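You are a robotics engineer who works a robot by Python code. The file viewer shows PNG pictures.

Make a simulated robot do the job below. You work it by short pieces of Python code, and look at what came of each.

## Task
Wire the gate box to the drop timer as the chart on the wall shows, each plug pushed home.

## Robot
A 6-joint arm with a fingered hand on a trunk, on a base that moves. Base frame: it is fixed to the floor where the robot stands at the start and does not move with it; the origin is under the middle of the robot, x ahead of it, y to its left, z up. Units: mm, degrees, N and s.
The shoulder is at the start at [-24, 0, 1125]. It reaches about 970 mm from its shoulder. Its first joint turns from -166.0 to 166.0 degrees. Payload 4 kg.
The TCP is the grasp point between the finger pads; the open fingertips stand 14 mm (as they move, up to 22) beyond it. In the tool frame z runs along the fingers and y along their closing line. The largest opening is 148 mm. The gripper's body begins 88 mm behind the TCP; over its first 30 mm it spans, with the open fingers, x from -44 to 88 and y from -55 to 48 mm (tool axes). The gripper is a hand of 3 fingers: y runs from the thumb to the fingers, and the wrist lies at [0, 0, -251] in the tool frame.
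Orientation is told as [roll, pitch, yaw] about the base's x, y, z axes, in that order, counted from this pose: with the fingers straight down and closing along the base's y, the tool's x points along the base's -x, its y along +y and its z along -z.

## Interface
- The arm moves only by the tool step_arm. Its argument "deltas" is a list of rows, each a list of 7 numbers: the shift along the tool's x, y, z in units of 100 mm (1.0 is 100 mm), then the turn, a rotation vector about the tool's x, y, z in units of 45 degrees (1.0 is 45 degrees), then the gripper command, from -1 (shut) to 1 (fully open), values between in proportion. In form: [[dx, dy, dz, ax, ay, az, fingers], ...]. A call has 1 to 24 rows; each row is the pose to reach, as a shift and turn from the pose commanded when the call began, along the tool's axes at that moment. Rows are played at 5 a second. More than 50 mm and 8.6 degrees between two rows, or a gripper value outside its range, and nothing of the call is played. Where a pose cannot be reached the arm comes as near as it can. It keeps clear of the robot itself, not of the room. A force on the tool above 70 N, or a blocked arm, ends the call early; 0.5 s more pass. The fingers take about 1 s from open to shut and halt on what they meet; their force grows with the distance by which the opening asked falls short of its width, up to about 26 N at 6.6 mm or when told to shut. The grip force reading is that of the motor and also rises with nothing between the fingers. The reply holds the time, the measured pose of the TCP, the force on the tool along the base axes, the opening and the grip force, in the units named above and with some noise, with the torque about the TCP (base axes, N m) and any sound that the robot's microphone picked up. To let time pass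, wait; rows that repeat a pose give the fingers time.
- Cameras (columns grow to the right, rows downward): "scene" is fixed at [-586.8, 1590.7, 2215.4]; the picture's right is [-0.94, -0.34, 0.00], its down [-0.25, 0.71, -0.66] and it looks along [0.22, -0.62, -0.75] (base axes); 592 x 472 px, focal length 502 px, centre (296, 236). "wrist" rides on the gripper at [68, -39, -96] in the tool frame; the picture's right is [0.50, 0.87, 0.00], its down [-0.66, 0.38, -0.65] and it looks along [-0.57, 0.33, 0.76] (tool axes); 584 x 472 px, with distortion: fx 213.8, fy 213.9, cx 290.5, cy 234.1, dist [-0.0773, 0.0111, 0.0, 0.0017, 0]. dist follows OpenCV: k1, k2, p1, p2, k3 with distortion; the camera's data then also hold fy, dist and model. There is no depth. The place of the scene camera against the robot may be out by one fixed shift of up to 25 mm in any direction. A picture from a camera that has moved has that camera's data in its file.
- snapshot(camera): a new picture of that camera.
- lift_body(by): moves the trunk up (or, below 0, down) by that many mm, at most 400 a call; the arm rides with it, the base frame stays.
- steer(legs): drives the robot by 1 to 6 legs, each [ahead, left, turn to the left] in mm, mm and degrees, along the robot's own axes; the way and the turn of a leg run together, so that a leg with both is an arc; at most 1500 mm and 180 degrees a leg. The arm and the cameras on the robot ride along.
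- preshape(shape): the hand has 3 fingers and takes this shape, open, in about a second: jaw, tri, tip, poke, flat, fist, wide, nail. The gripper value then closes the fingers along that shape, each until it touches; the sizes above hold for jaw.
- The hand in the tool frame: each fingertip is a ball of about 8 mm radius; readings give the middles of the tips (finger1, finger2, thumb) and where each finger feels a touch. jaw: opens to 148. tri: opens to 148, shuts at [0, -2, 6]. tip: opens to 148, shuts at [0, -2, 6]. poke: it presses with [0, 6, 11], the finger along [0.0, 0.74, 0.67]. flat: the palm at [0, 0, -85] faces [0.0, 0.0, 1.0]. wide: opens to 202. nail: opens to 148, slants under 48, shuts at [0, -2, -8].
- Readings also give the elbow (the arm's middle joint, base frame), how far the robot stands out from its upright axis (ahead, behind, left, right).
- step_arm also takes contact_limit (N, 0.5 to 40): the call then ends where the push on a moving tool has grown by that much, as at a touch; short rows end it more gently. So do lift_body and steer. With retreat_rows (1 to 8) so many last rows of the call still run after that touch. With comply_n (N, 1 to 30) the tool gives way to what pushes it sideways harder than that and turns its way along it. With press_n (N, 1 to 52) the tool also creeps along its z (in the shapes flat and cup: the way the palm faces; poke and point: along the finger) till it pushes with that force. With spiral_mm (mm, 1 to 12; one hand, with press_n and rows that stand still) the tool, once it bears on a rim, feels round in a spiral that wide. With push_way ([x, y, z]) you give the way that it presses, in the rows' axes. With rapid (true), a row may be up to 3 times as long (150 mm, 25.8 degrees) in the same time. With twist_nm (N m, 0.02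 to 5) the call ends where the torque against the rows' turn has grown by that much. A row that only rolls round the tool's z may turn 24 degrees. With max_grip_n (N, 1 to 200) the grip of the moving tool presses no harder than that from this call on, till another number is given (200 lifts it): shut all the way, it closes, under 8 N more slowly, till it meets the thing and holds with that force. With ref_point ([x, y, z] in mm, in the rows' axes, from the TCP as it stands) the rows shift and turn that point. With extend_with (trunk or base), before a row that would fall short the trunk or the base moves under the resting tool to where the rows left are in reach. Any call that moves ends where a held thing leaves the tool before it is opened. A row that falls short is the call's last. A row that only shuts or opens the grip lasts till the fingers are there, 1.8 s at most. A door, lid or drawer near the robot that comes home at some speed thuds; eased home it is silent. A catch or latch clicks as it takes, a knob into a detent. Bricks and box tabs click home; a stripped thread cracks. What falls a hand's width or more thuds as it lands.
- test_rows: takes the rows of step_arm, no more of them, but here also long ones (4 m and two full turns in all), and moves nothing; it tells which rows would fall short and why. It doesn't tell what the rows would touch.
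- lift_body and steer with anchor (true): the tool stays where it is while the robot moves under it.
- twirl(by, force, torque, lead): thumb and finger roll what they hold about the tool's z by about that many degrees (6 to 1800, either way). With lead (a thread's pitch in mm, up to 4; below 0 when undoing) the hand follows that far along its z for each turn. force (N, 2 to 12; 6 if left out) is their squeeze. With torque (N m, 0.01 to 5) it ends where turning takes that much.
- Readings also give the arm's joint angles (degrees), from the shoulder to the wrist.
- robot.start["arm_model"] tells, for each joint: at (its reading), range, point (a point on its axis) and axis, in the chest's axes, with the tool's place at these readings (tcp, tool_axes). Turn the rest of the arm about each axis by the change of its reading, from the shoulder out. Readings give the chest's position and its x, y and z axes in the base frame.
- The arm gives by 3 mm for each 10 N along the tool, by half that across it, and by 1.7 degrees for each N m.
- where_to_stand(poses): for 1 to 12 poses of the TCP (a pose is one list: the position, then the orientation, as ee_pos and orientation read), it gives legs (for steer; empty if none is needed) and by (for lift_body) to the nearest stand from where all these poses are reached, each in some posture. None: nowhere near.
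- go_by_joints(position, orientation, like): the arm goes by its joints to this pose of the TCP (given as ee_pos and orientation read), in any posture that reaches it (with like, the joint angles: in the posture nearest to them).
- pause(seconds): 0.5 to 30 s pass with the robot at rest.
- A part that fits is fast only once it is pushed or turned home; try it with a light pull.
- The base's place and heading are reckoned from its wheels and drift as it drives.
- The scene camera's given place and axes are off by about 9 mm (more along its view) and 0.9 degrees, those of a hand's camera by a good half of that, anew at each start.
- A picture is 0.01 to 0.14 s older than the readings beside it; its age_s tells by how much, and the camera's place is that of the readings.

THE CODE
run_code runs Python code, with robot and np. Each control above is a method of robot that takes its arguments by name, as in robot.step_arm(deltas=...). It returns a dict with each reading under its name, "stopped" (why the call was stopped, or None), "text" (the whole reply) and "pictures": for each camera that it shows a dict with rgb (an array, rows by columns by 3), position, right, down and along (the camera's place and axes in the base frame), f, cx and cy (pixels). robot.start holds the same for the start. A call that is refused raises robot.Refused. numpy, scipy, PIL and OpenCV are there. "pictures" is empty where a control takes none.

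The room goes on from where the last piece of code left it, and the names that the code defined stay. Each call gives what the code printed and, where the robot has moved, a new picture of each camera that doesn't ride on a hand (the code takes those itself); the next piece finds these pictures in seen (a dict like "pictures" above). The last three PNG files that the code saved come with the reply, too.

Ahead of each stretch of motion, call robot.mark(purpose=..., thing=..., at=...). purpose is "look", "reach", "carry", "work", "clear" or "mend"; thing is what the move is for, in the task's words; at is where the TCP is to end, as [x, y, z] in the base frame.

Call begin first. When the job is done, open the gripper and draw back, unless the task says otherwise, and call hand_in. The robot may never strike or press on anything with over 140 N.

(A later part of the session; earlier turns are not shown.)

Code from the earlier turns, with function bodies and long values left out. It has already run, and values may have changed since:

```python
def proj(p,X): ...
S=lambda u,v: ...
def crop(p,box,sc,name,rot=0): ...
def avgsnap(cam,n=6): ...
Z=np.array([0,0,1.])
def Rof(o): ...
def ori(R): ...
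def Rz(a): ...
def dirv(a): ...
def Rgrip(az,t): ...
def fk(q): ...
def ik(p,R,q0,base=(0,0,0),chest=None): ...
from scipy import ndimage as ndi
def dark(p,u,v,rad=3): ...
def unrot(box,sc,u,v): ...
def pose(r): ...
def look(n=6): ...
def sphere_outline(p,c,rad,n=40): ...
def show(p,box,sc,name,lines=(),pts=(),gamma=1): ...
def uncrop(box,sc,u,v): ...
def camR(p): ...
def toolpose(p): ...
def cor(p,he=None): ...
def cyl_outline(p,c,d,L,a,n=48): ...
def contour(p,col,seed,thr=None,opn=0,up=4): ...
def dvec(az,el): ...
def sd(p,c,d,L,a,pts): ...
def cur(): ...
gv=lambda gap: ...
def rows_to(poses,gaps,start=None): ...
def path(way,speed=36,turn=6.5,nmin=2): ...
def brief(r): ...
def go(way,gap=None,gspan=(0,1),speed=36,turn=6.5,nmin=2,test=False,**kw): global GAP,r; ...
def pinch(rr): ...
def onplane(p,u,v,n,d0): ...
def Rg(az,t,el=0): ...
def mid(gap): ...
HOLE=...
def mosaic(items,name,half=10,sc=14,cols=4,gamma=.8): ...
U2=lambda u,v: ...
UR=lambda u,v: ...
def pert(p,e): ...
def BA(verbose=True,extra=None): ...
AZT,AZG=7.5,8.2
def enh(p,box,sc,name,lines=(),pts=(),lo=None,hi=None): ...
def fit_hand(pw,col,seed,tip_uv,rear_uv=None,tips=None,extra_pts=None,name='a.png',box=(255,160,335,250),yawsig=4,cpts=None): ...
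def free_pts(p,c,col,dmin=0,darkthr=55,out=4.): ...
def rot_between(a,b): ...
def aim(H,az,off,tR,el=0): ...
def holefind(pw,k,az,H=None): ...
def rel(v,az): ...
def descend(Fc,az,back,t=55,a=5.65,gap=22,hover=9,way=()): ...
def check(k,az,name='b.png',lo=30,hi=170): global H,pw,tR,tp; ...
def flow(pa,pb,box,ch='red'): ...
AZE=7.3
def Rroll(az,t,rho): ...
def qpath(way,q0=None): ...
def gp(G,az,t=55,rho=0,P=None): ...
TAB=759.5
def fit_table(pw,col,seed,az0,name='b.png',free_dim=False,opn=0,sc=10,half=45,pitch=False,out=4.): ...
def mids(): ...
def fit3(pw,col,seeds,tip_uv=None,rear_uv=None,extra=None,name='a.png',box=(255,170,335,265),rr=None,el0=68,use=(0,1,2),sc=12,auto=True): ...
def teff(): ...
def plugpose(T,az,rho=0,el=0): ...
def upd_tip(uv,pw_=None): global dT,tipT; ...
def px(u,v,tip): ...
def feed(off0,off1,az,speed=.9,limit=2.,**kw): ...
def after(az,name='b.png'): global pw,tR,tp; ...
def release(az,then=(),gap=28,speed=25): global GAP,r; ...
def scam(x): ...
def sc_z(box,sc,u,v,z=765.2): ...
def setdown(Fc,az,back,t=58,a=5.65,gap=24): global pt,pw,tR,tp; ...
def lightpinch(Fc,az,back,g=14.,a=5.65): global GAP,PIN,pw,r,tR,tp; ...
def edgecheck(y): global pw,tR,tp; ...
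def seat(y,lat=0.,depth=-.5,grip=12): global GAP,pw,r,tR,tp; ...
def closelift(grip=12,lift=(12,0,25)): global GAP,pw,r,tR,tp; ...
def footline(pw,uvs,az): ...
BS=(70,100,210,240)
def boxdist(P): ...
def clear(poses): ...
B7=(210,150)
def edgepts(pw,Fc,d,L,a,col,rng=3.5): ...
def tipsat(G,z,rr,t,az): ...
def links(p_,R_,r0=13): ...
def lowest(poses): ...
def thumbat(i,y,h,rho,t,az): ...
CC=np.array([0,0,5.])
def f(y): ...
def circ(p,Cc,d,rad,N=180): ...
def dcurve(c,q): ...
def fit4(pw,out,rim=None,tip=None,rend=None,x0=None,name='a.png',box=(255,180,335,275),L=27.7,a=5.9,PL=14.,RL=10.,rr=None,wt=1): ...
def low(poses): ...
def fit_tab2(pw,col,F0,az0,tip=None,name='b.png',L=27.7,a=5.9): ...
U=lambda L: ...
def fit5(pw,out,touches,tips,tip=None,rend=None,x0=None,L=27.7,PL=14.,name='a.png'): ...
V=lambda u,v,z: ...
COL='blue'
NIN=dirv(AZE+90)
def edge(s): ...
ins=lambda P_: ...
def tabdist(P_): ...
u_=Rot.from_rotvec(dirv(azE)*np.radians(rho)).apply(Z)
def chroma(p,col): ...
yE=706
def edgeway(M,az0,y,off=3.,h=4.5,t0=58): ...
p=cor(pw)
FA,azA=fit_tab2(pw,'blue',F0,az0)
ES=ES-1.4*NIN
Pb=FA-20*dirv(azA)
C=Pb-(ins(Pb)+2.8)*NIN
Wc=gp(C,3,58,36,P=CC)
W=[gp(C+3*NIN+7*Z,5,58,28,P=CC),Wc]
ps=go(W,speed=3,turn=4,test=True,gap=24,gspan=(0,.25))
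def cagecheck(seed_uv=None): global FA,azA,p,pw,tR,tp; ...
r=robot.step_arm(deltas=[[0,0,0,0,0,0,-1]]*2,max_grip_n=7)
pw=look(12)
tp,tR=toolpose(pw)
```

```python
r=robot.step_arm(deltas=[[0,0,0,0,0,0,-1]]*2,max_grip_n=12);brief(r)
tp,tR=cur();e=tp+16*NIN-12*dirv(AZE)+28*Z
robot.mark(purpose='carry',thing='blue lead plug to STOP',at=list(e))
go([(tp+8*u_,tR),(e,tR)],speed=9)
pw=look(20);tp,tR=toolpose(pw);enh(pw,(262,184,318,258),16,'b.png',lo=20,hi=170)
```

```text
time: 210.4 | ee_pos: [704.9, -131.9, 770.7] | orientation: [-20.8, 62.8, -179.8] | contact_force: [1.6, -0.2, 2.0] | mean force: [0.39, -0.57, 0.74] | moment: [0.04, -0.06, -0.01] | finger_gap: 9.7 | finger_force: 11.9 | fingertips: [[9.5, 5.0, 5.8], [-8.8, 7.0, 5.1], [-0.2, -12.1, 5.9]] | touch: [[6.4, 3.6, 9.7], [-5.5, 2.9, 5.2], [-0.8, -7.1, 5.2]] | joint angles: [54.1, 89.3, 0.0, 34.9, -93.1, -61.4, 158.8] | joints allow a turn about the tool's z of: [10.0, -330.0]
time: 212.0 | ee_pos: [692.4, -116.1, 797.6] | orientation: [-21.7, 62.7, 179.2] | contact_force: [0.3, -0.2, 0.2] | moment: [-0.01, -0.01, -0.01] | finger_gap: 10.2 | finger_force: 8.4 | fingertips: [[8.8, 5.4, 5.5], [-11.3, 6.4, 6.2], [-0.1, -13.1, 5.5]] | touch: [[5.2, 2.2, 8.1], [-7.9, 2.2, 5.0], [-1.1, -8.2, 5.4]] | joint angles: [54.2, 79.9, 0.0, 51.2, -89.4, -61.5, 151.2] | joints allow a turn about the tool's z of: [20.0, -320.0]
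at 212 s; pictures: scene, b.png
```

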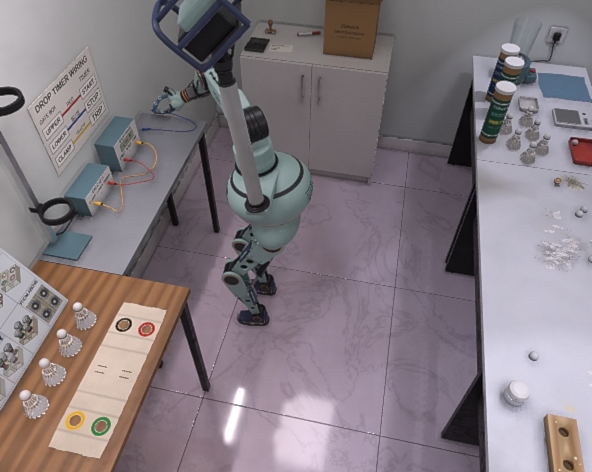

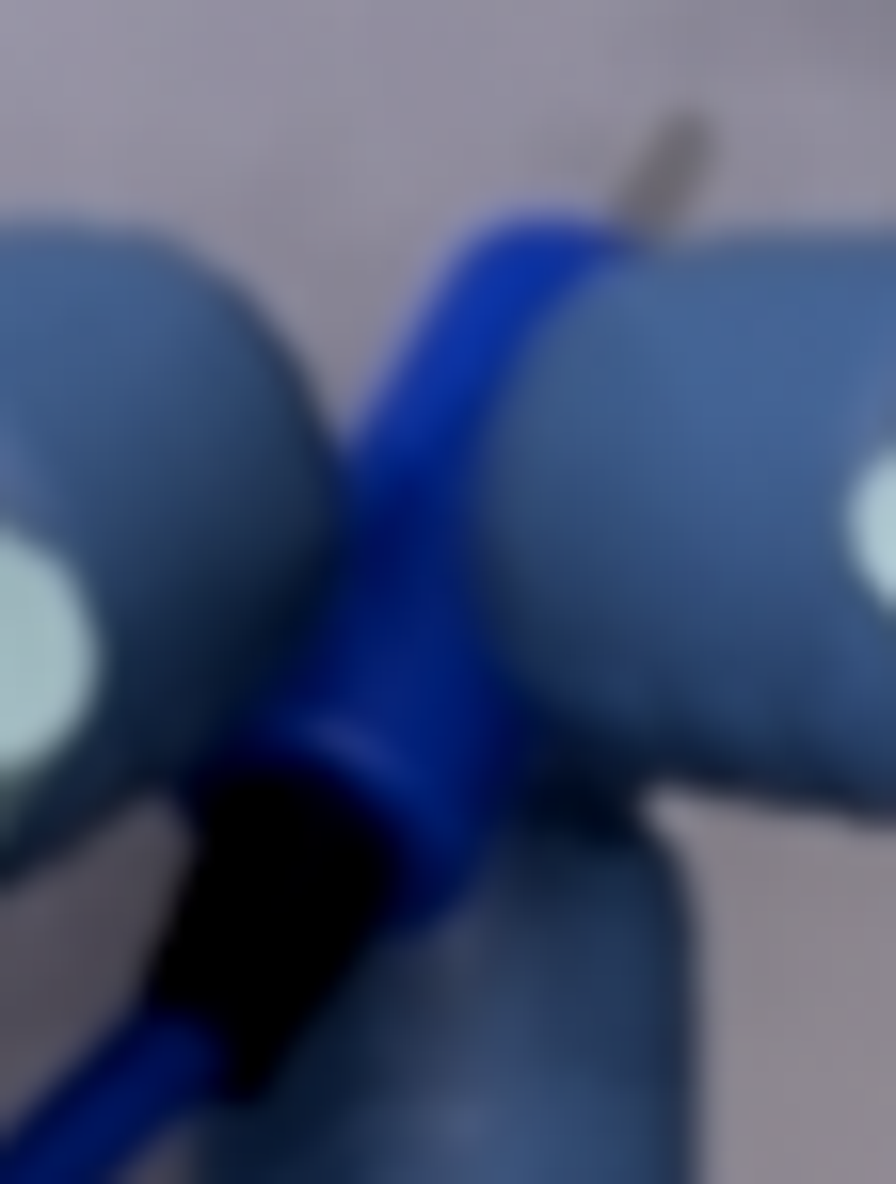

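```python
bx=(262,184);U=lambda L:np.array([uncrop(bx,16,*q) for q in L])
out=U([(348,440),(390,360),(435,275),(475,225),(520,207),(570,210),(615,228),(530,770),(497,835),(470,900),(440,932),(400,940),(172,790),(185,825)])
tipT,dT=fit5(pw,out,r['touch'],r['fingertips'],U([(692,122)])[0],U([(195,1055)])[0]);print(tipT,dT,teff())
n,l=dirv(AZT),dirv(AZT+90);H=np.array(HOLE['STOP'],float)-.8*n
W=[plugpose([660,-30,822],6,18),plugpose([600,90,842],7,4),plugpose([592,172,830],AZT,0),plugpose(H-32*n+7*Z,AZT,0),plugpose(H-10*n+1*Z,AZT,0)]
ps=go(W,speed=26,turn=6.5,test=True);low(ps);print([boxdist(p_+R_@tipT).round()[0] for p_,R_ in ps])
```

```text
x [ 5.4   2.58 24.95  0.41  0.23  5.97  6.33  0.03] sig [0.33 0.24 0.44 0.02 0.01 0.41 0.34 0.15] res [ 0.1  0.3  0.6  0.   0.4  0.2 -0.5  0.  -0.4  0.2  0.2 -0.  -0.5 -0.5 -0.7 -1.   1.2 -0.6  0.4  0.3 -0.6  0.7  0.4  0.1  0.1  0.9  0.1]
[10.56  5.51 37.63] [0.37 0.21 0.91] 64.91018480835919
18 every row is in reach
fingertips at the last pose, as now bent (base frame): [[608.0, 189.0, 810.0], [603.0, 177.0, 794.0], [600.0, 199.0, 794.0]]
[ 722. -102.  794.] links 9.0 box 33.0 wrist [ 474. -196.  908.] cam [ 622. -105.  908.]
[707. -86. 801.] links 17.0 box 43.0 wrist [ 456. -173.  914.] cam [603. -82. 913.]
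[691. -70. 808.] links 25.0 box 52.0 wrist [ 437. -150.  920.] cam [585. -59. 916.]
[677. -53. 814.] links 32.0 box 54.0 wrist [ 420. -125.  924.] cam [568. -35. 919.]
[664. -36. 820.] links 39.0 box 55.0 wrist [ 404. -100.  928.] cam [552. -11. 920.]
[652. -17. 825.] links 45.0 box 58.0 wrist [390. -77. 932.] cam [539.  13. 922.]
[639.   2. 830.] links 51.0 box 62.0 wrist [377. -54. 938.] cam [525.  36. 925.]
[627.  22. 834.] links 58.0 box 65.0 wrist [364. -30. 943.] cam [512.  60. 928.]
[615.  43. 838.] links 62.0 box 68.0 wrist [353.  -5. 948.] cam [501.  84. 929.]
[607.  65. 841.] links 66.0 box 70.0 wrist [344.  20. 952.] cam [491. 109. 930.]
[601.  86. 842.] links 68.0 box 70.0 wrist [337.  46. 953.] cam [485. 134. 928.]
[597. 110. 841.] links 68.0 box 69.0 wrist [334.  71. 953.] cam [481. 159. 926.]
[594. 136. 838.] links 66.0 box 66.0 wrist [330.  99. 950.] cam [478. 186. 922.]
[592. 159. 834.] links 62.0 box 61.0 wrist [328. 124. 946.] cam [476. 211. 917.]
[593. 175. 828.] links 56.0 box 54.0 wrist [329. 141. 939.] cam [476. 228. 909.]
[608. 187. 810.] links 38.0 box 37.0 wrist [344. 152. 922.] cam [491. 239. 892.]
[627. 192. 800.] links 29.0 box 27.0 wrist [363. 157. 912.] cam [510. 244. 882.]
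[639. 193. 798.] links 26.0 box 25.0 wrist [375. 158. 910.] cam [522. 245. 880.]
[np.float64(205.0), np.float64(188.0), np.float64(170.0), np.float64(151.0), np.float64(133.0), np.float64(115.0), np.float64(98.0), np.float64(83.0), np.float64(72.0), np.float64(65.0), np.float64(63.0), np.float64(63.0), np.float64(63.0), np.float64(61.0), np.float64(59.0), np.float64(42.0), np.float64(23.0), np.float64(11.0)]
at 212 s; pictures: scene, a.png
```

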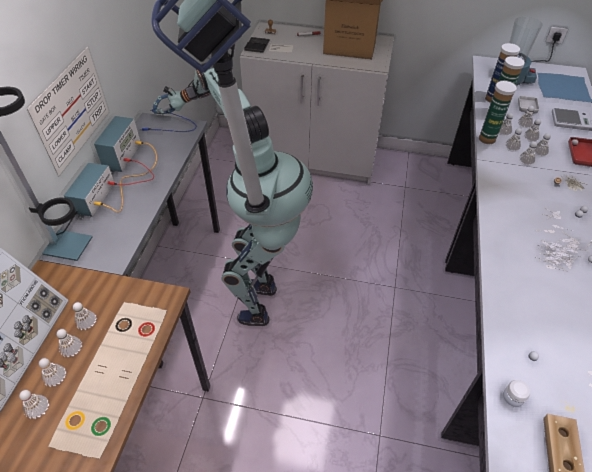

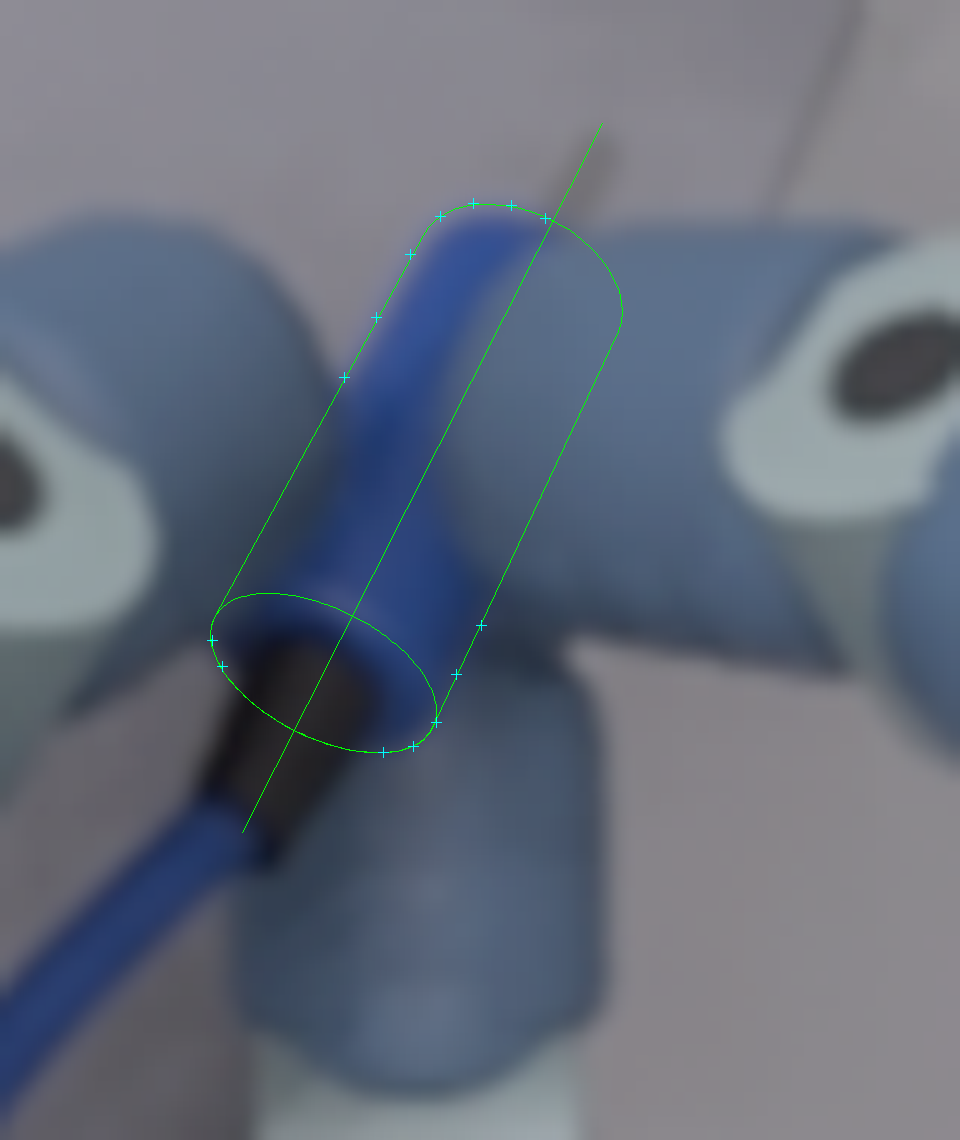

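```python
robot.mark(purpose='carry',thing='blue lead plug to STOP',at=list(W[-1][0]))
go(W,speed=25,turn=6.5)
check('STOP',AZT,lo=30,hi=170)
enh(pw,(262,178,318,258),14,'a.png',lo=20,hi=170);show(pw,(0,0,584,472),2,'c.png',gamma=.8)
```

```text
time: 216.3 | ee_pos: [598.6, 186.9, 801.7] | orientation: [47.3, 51.8, -118.3] | contact_force: [-0.6, -0.6, -0.1] | moment: [0.0, 0.05, 0.01] | finger_gap: 9.8 | finger_force: 8.4 | fingertips: [[8.8, 5.4, 5.5], [-11.2, 7.1, 5.7], [-0.1, -13.1, 5.5]] | touch: [[4.0, 2.0, 7.5], [-6.5, 2.5, 5.0], [-1.1, -7.8, 4.6]] | joint angles: [25.2, 57.4, 0.0, 122.9, -23.3, -73.0, 60.2] | joints allow a turn about the tool's z of: [110.0, -230.0]
hole [649.37 194.72 799.01] [312.83 178.69] tip-hole [-11.88   0.01  -2.35] tip px [304.77 189.83]
at 216 s; pictures: scene, b.png, a.png, c.png
```

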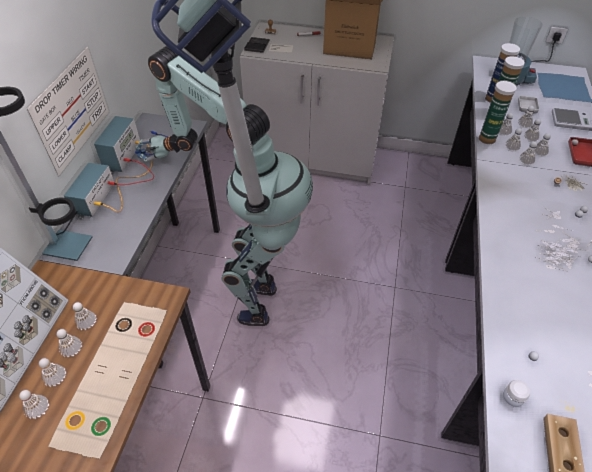

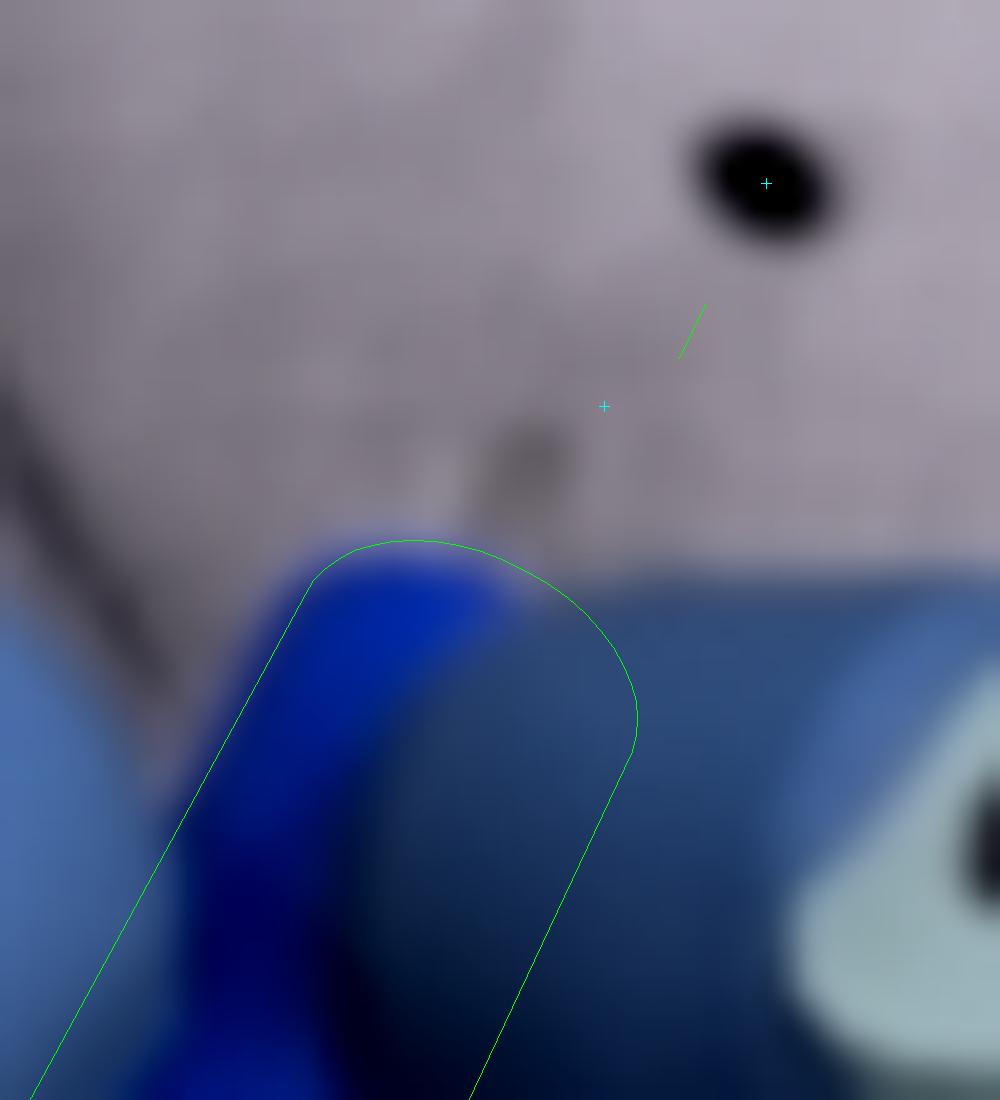

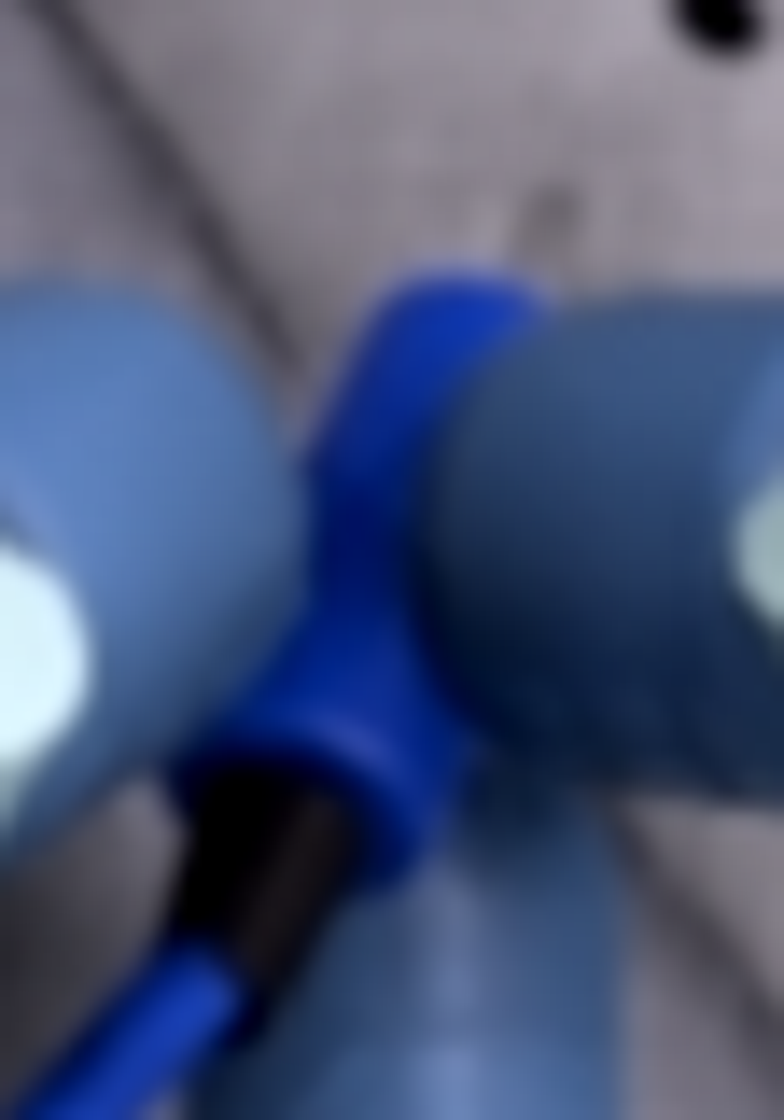

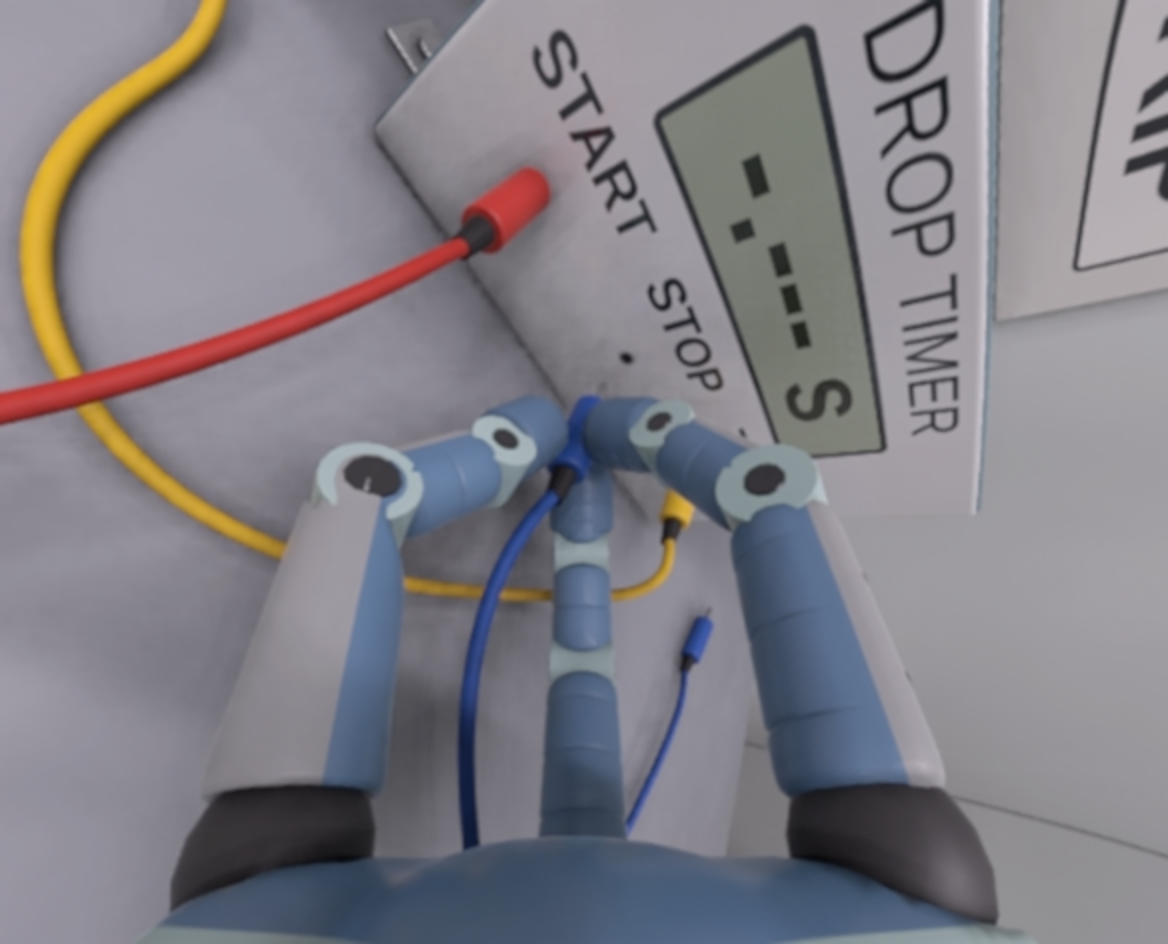

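```python
bx=(262,178);U=lambda L:np.array([uncrop(bx,14,*q) for q in L])
out=U([(305,450),(335,380),(368,315),(400,278),(445,262),(495,268),(540,290),(470,745),(445,805),(420,860),(395,887),(365,892),(165,770),(178,805)])
tipT,dT=fit5(pw,out,r['touch'],r['fingertips'],U([(562,200)])[0],U([(212,985)])[0]);print(tipT,dT,tR@dT,n)
p=cor(pw);uvh=proj(p,H)[0]
def footscale(pw,uvh,fuv,az,d0):
    p=cor(pw);g=ndi.gaussian_filter(pw['f32'].mean(2),.8);Q=[]
    for u,v in fuv:
        s_=np.arange(-4,4.01,.1);prof=ndi.map_coordinates(g,[v-s_*.7,u+s_*.7],order=3);k=prof.argmin();Q.append((u+s_[k]*.7,v-s_[k]*.7))
    for dd in(-3,-1.5,0,1.5,3):
        Hh=onplane(p,*uvh,dirv(az),d0+dd);print(dd,Hh.round(1),'height',np.round([Hh[2]-onplane(p,*q,dirv(az),d0+dd)[2] for q in Q],2),rel(tp+tR@tipT-Hh,az))
footscale(pw,uvh,np.array([(400,172),(485,292),(515,333),(545,377)])/2,AZT,H@n)
```

```text
x [ 4.15  2.11 26.32  0.31  0.19  6.17  6.   -0.  ] sig [0.34 0.25 0.48 0.02 0.01 0.43 0.32 0.16] res [-0.2  0.5  0.1  0.1  0.6  0.3 -0.3 -0.  -0.3 -0.7  0.6  0.1 -0.5 -0.3 -0.3 -1.   0.5 -0.4  0.6  0.6 -0.8  0.5 -0.1 -0.1  0.3  0.2 -0. ]
[ 8.28  4.61 39.46] [0.3  0.18 0.94] [ 0.99  0.12 -0.08] [0.99 0.13 0.  ]
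-3 [646.2 196.  801. ] height [36.95 37.2  37.28 37.35] [-8.23 -2.05 -7.27]
-1.5 [647.8 195.4 800. ] height [37.42 37.68 37.76 37.83] [-9.73 -1.2  -6.29]
0 [649.4 194.7 799. ] height [37.9  38.16 38.24 38.31] [-11.23  -0.35  -5.32]
1.5 [651.  194.1 798. ] height [38.37 38.64 38.72 38.79] [-12.73   0.5   -4.34]
3 [652.6 193.4 797.1] height [38.85 39.12 39.2  39.27] [-14.23   1.34  -3.37]
at 216 s; pictures: a.png
```

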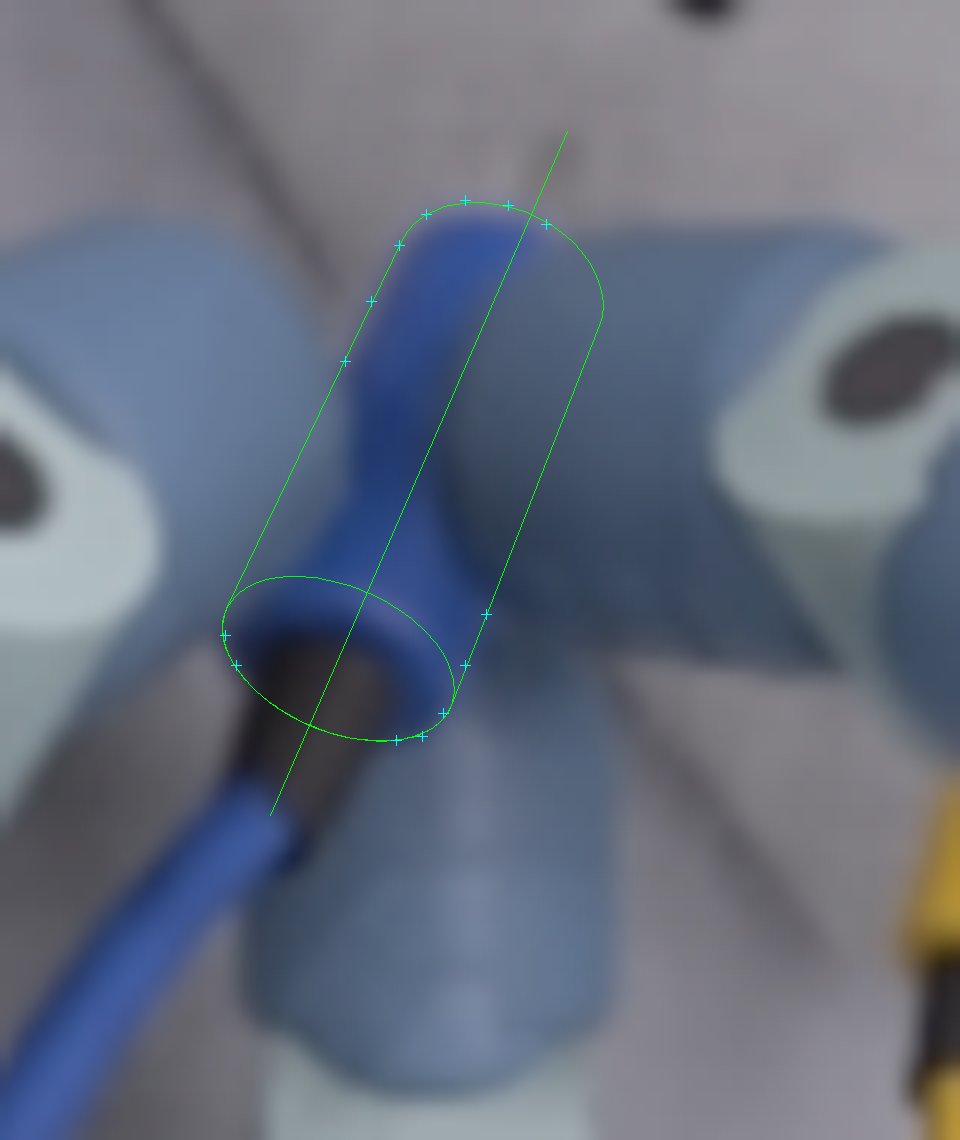

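```python
H=onplane(p,*uvh,n,H@n-.4);HOLE['STOP']=H.copy()
robot.mark(purpose='work',thing='blue plug into STOP',at=list(aim(H,AZT,-14,tR)[0]))
go([aim(H,AZT,3.5,tR)],speed=3.5,nmin=3,contact_limit=3)
check('STOP',AZT,lo=50,hi=160)
```

```text
time: 217.3 | ee_pos: [605.5, 189.1, 804.9] | orientation: [53.8, 54.1, -113.2] | contact_force: [-0.5, -1.1, -0.3] | moment: [-0.01, 0.01, -0.03] | finger_gap: 9.8 | finger_force: 8.5 | fingertips: [[8.8, 5.4, 5.5], [-10.0, 7.0, 6.0], [-0.1, -13.1, 5.5]] | touch: [[4.1, 1.9, 6.9], [-6.7, 2.9, 5.0], [-1.0, -6.7, 5.7]] | joint angles: [24.8, 59.8, 0.0, 121.5, -22.7, -78.6, 59.5] | joints allow a turn about the tool's z of: [110.0, -230.0]
hole [648.99 194.57 797.89] [302.74 188.41] tip-hole [-4.56  1.28  1.33] tip px [301.8 190.5]
at 217 s; pictures: scene, b.png
```

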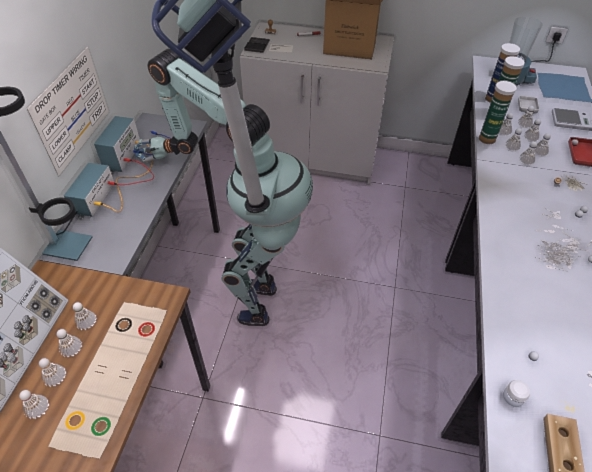

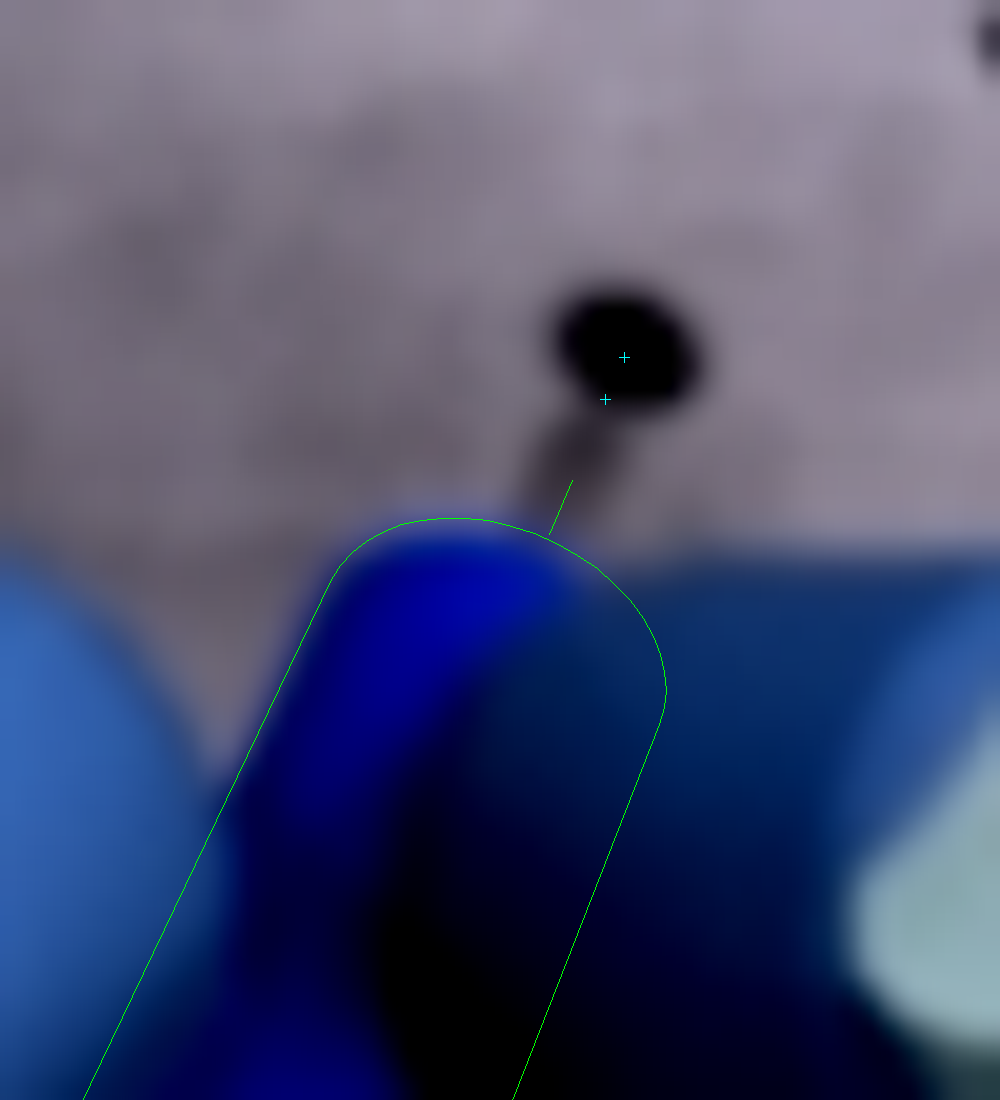

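```python
p=cor(pw);H=onplane(p,*proj(p,H)[0],n,H@n-.6);print(rel(tp+tR@tipT-H,AZT))
feed(1.8,-7,AZT,speed=1.2,limit=3)
after(AZT)
```

```text
[-3.96  0.93  0.95]
time: 220.1 | ee_pos: [614.8, 189.0, 804.2] | orientation: [54.0, 54.1, -113.1] | contact_force: [0.3, -0.1, 0.6] | moment: [-0.02, 0.01, -0.04] | finger_gap: 9.4 | finger_force: 12.4 | fingertips: [[7.8, 3.9, 4.9], [-10.0, 7.0, 6.0], [0.1, -13.3, 5.1]] | touch: [[3.8, 1.3, 7.9], [-5.9, 3.0, 4.9], [-1.2, -6.4, 5.2]] | joint angles: [24.6, 59.9, 0.0, 120.2, -22.6, -77.5, 60.0] | joints allow a turn about the tool's z of: [110.0, -230.0] | stopped in row 12: the force on the tool changed by as much as was asked; the commanded pose now lies on the row's line, as far along as the tool got
tip-hole [ 4.19 -1.69  0.38]
at 220 s; pictures: scene, b.png
```

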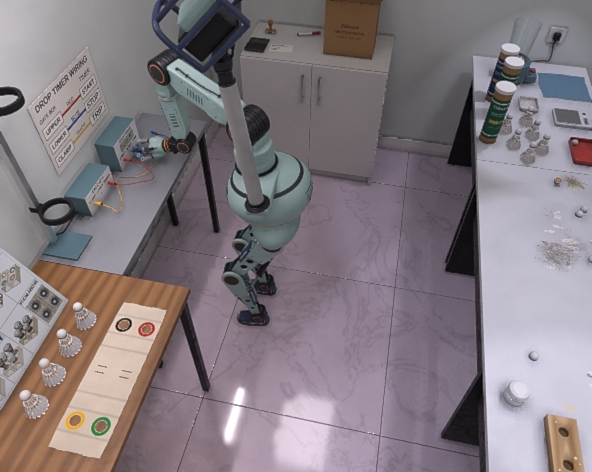

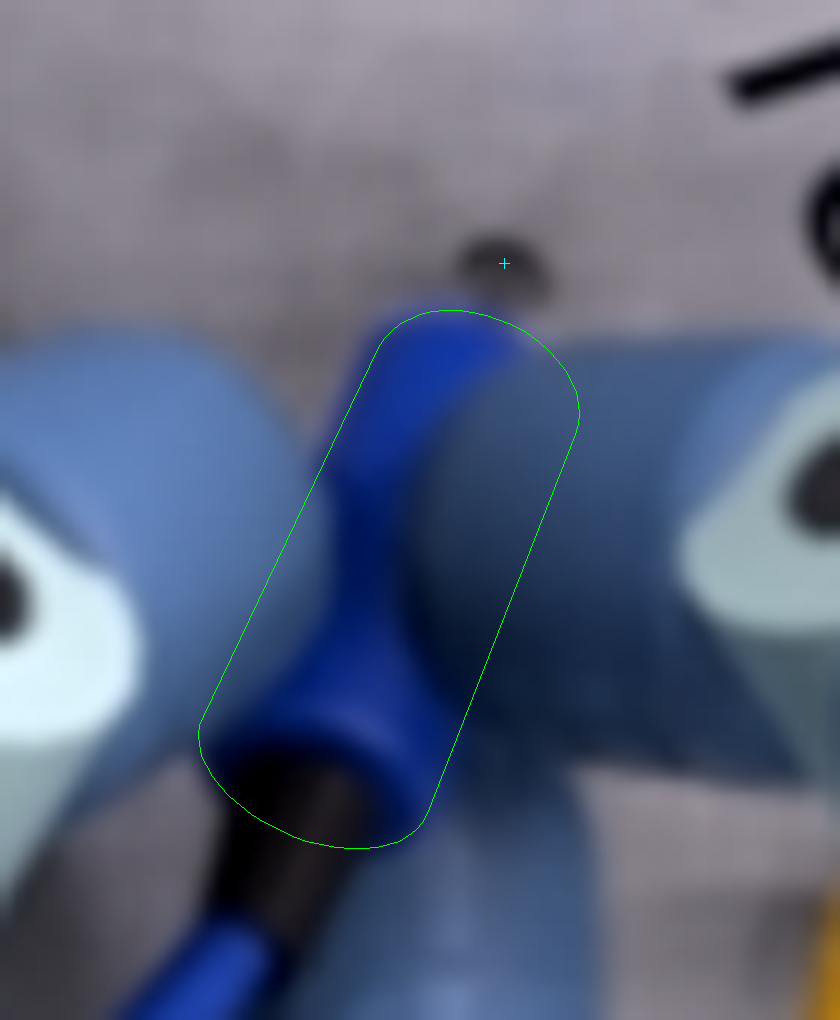

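```python
tp,tR=cur()
robot.mark(purpose='work',thing='press the blue plug home in STOP',at=list(tp+10*n))
fw=list(map(float,tR.T@n))
r=robot.step_arm(deltas=[[0,0,0,0,0,0,-1]]*13,press_n=15,push_way=fw,max_grip_n=22);brief(r)
after(AZT)
```

```text
time: 223.2 | ee_pos: [621.8, 189.7, 805.3] | orientation: [53.9, 54.3, -113.3] | contact_force: [-13.1, 0.3, 2.7] | mean force: [-11.46, 0.59, 2.78] | moment: [0.03, -0.05, -0.02] | finger_gap: 11.2 | finger_force: 22.0 | fingertips: [[7.4, 4.0, 5.0], [-9.8, 7.0, 4.9], [0.8, -12.2, 4.7]] | touch: [[4.1, 1.8, 7.9], [-6.8, 2.9, 4.4], [-0.4, -8.2, 4.0]] | joint angles: [24.1, 59.9, 0.0, 118.7, -22.2, -76.0, 60.6] | joints allow a turn about the tool's z of: [110.0, -230.0]
tip-hole [12.98 -1.38  1.5 ]
at 223 s; pictures: scene, b.png
```

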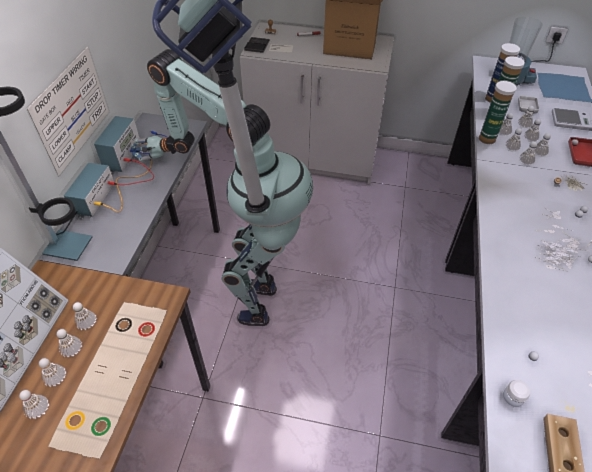

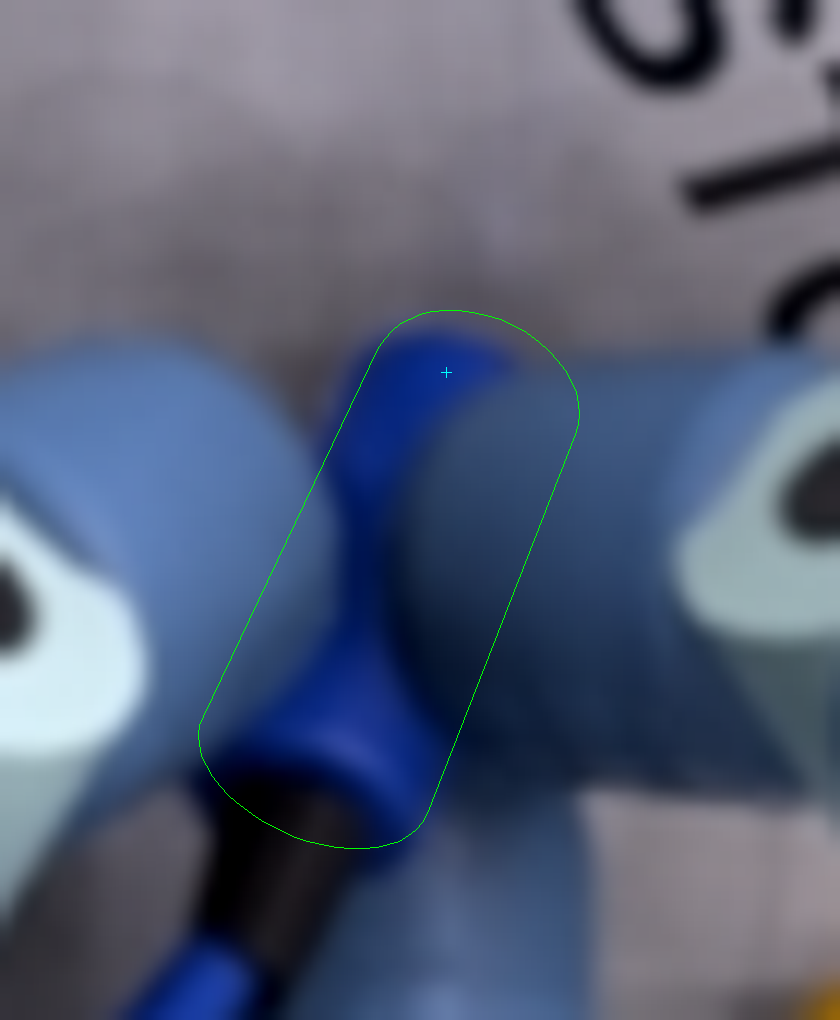

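```python
r=robot.step_arm(deltas=[[0,0,0,0,0,0,-1]]*7,press_n=20,push_way=fw,max_grip_n=26);brief(r)
after(AZT)
```

```text
time: 224.7 | ee_pos: [625.4, 189.8, 804.4] | orientation: [53.7, 54.3, -113.4] | contact_force: [-21.2, 0.4, 4.6] | mean force: [-16.42, 0.28, 3.99] | moment: [0.03, -0.09, 0.0] | finger_gap: 11.2 | finger_force: 25.8 | fingertips: [[7.1, 4.3, 4.1], [-9.8, 7.0, 4.9], [0.8, -12.2, 4.7]] | touch: [[4.4, 1.8, 9.4], [-6.5, 3.3, 5.0], [-0.3, -7.8, 3.1]] | joint angles: [23.9, 59.8, 0.0, 118.1, -22.0, -75.3, 60.9] | joints allow a turn about the tool's z of: [110.0, -230.0] | heard: snap
tip-hole [16.46 -1.93  0.1 ]
at 225 s; pictures: scene, b.png
```

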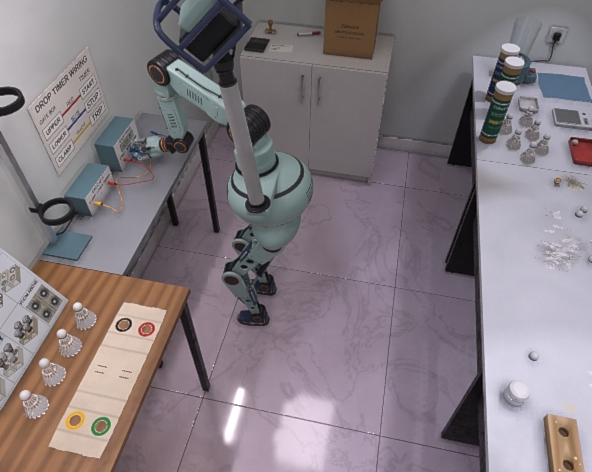

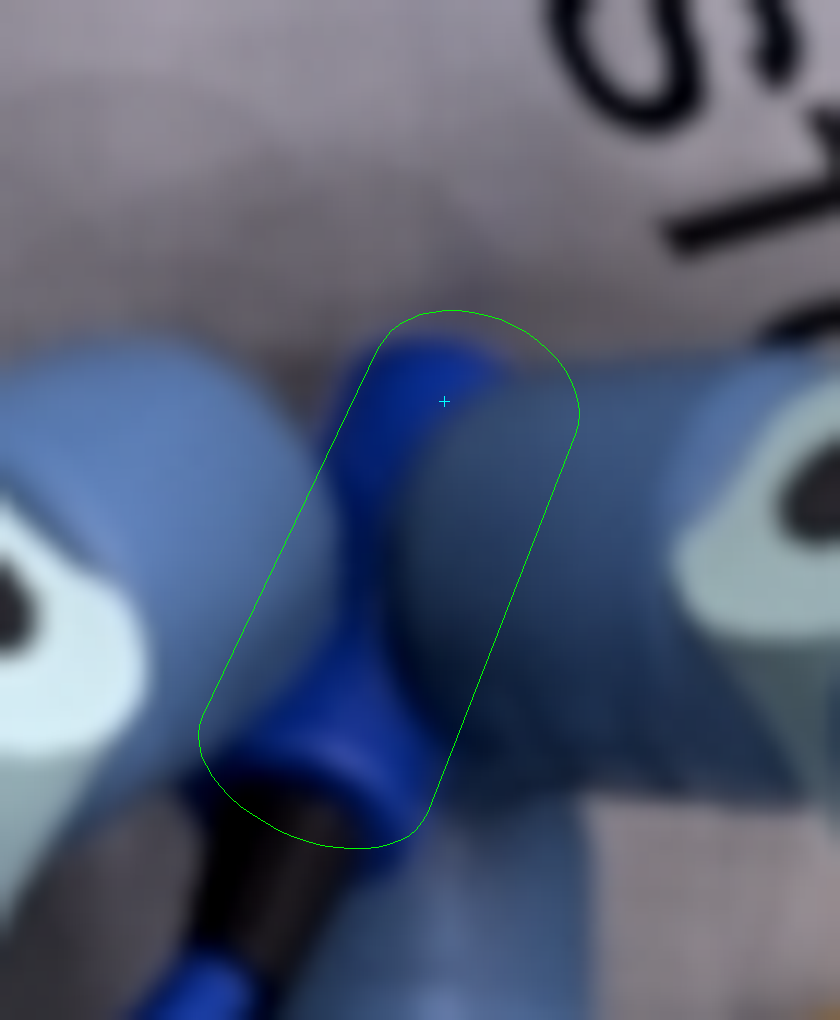

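```python
robot.mark(purpose='work',thing='light pull on the blue plug in STOP',at=list(tp))
bw=list(map(float,-tR.T@n))
r=robot.step_arm(deltas=[[0,0,0,0,0,0,-1]]*6,press_n=3,push_way=bw);brief(r)
after(AZT)
show(pw,(270,230,430,440),5,'a.png',gamma=.8)
sc=avgsnap('scene');crop(sc,BS,7,'c.png')
```

```text
time: 226.2 | ee_pos: [623.9, 189.5, 803.8] | orientation: [54.3, 54.2, -112.8] | contact_force: [4.1, 3.1, 2.3] | mean force: [1.28, 2.51, 1.64] | moment: [0.05, -0.08, -0.03] | finger_gap: 10.5 | finger_force: 26.6 | fingertips: [[8.4, 4.6, 3.6], [-8.5, 6.6, 5.0], [0.8, -12.2, 4.7]] | touch: [[3.8, 1.9, 7.5], [-5.4, 3.1, 4.0], [-0.7, -7.3, 4.0]] | joint angles: [24.1, 60.0, 0.0, 118.6, -22.2, -76.4, 60.5] | joints allow a turn about the tool's z of: [110.0, -230.0]
tip-hole [14.72 -0.5   1.42]
at 226 s; pictures: scene, b.png, a.png, c.png
```

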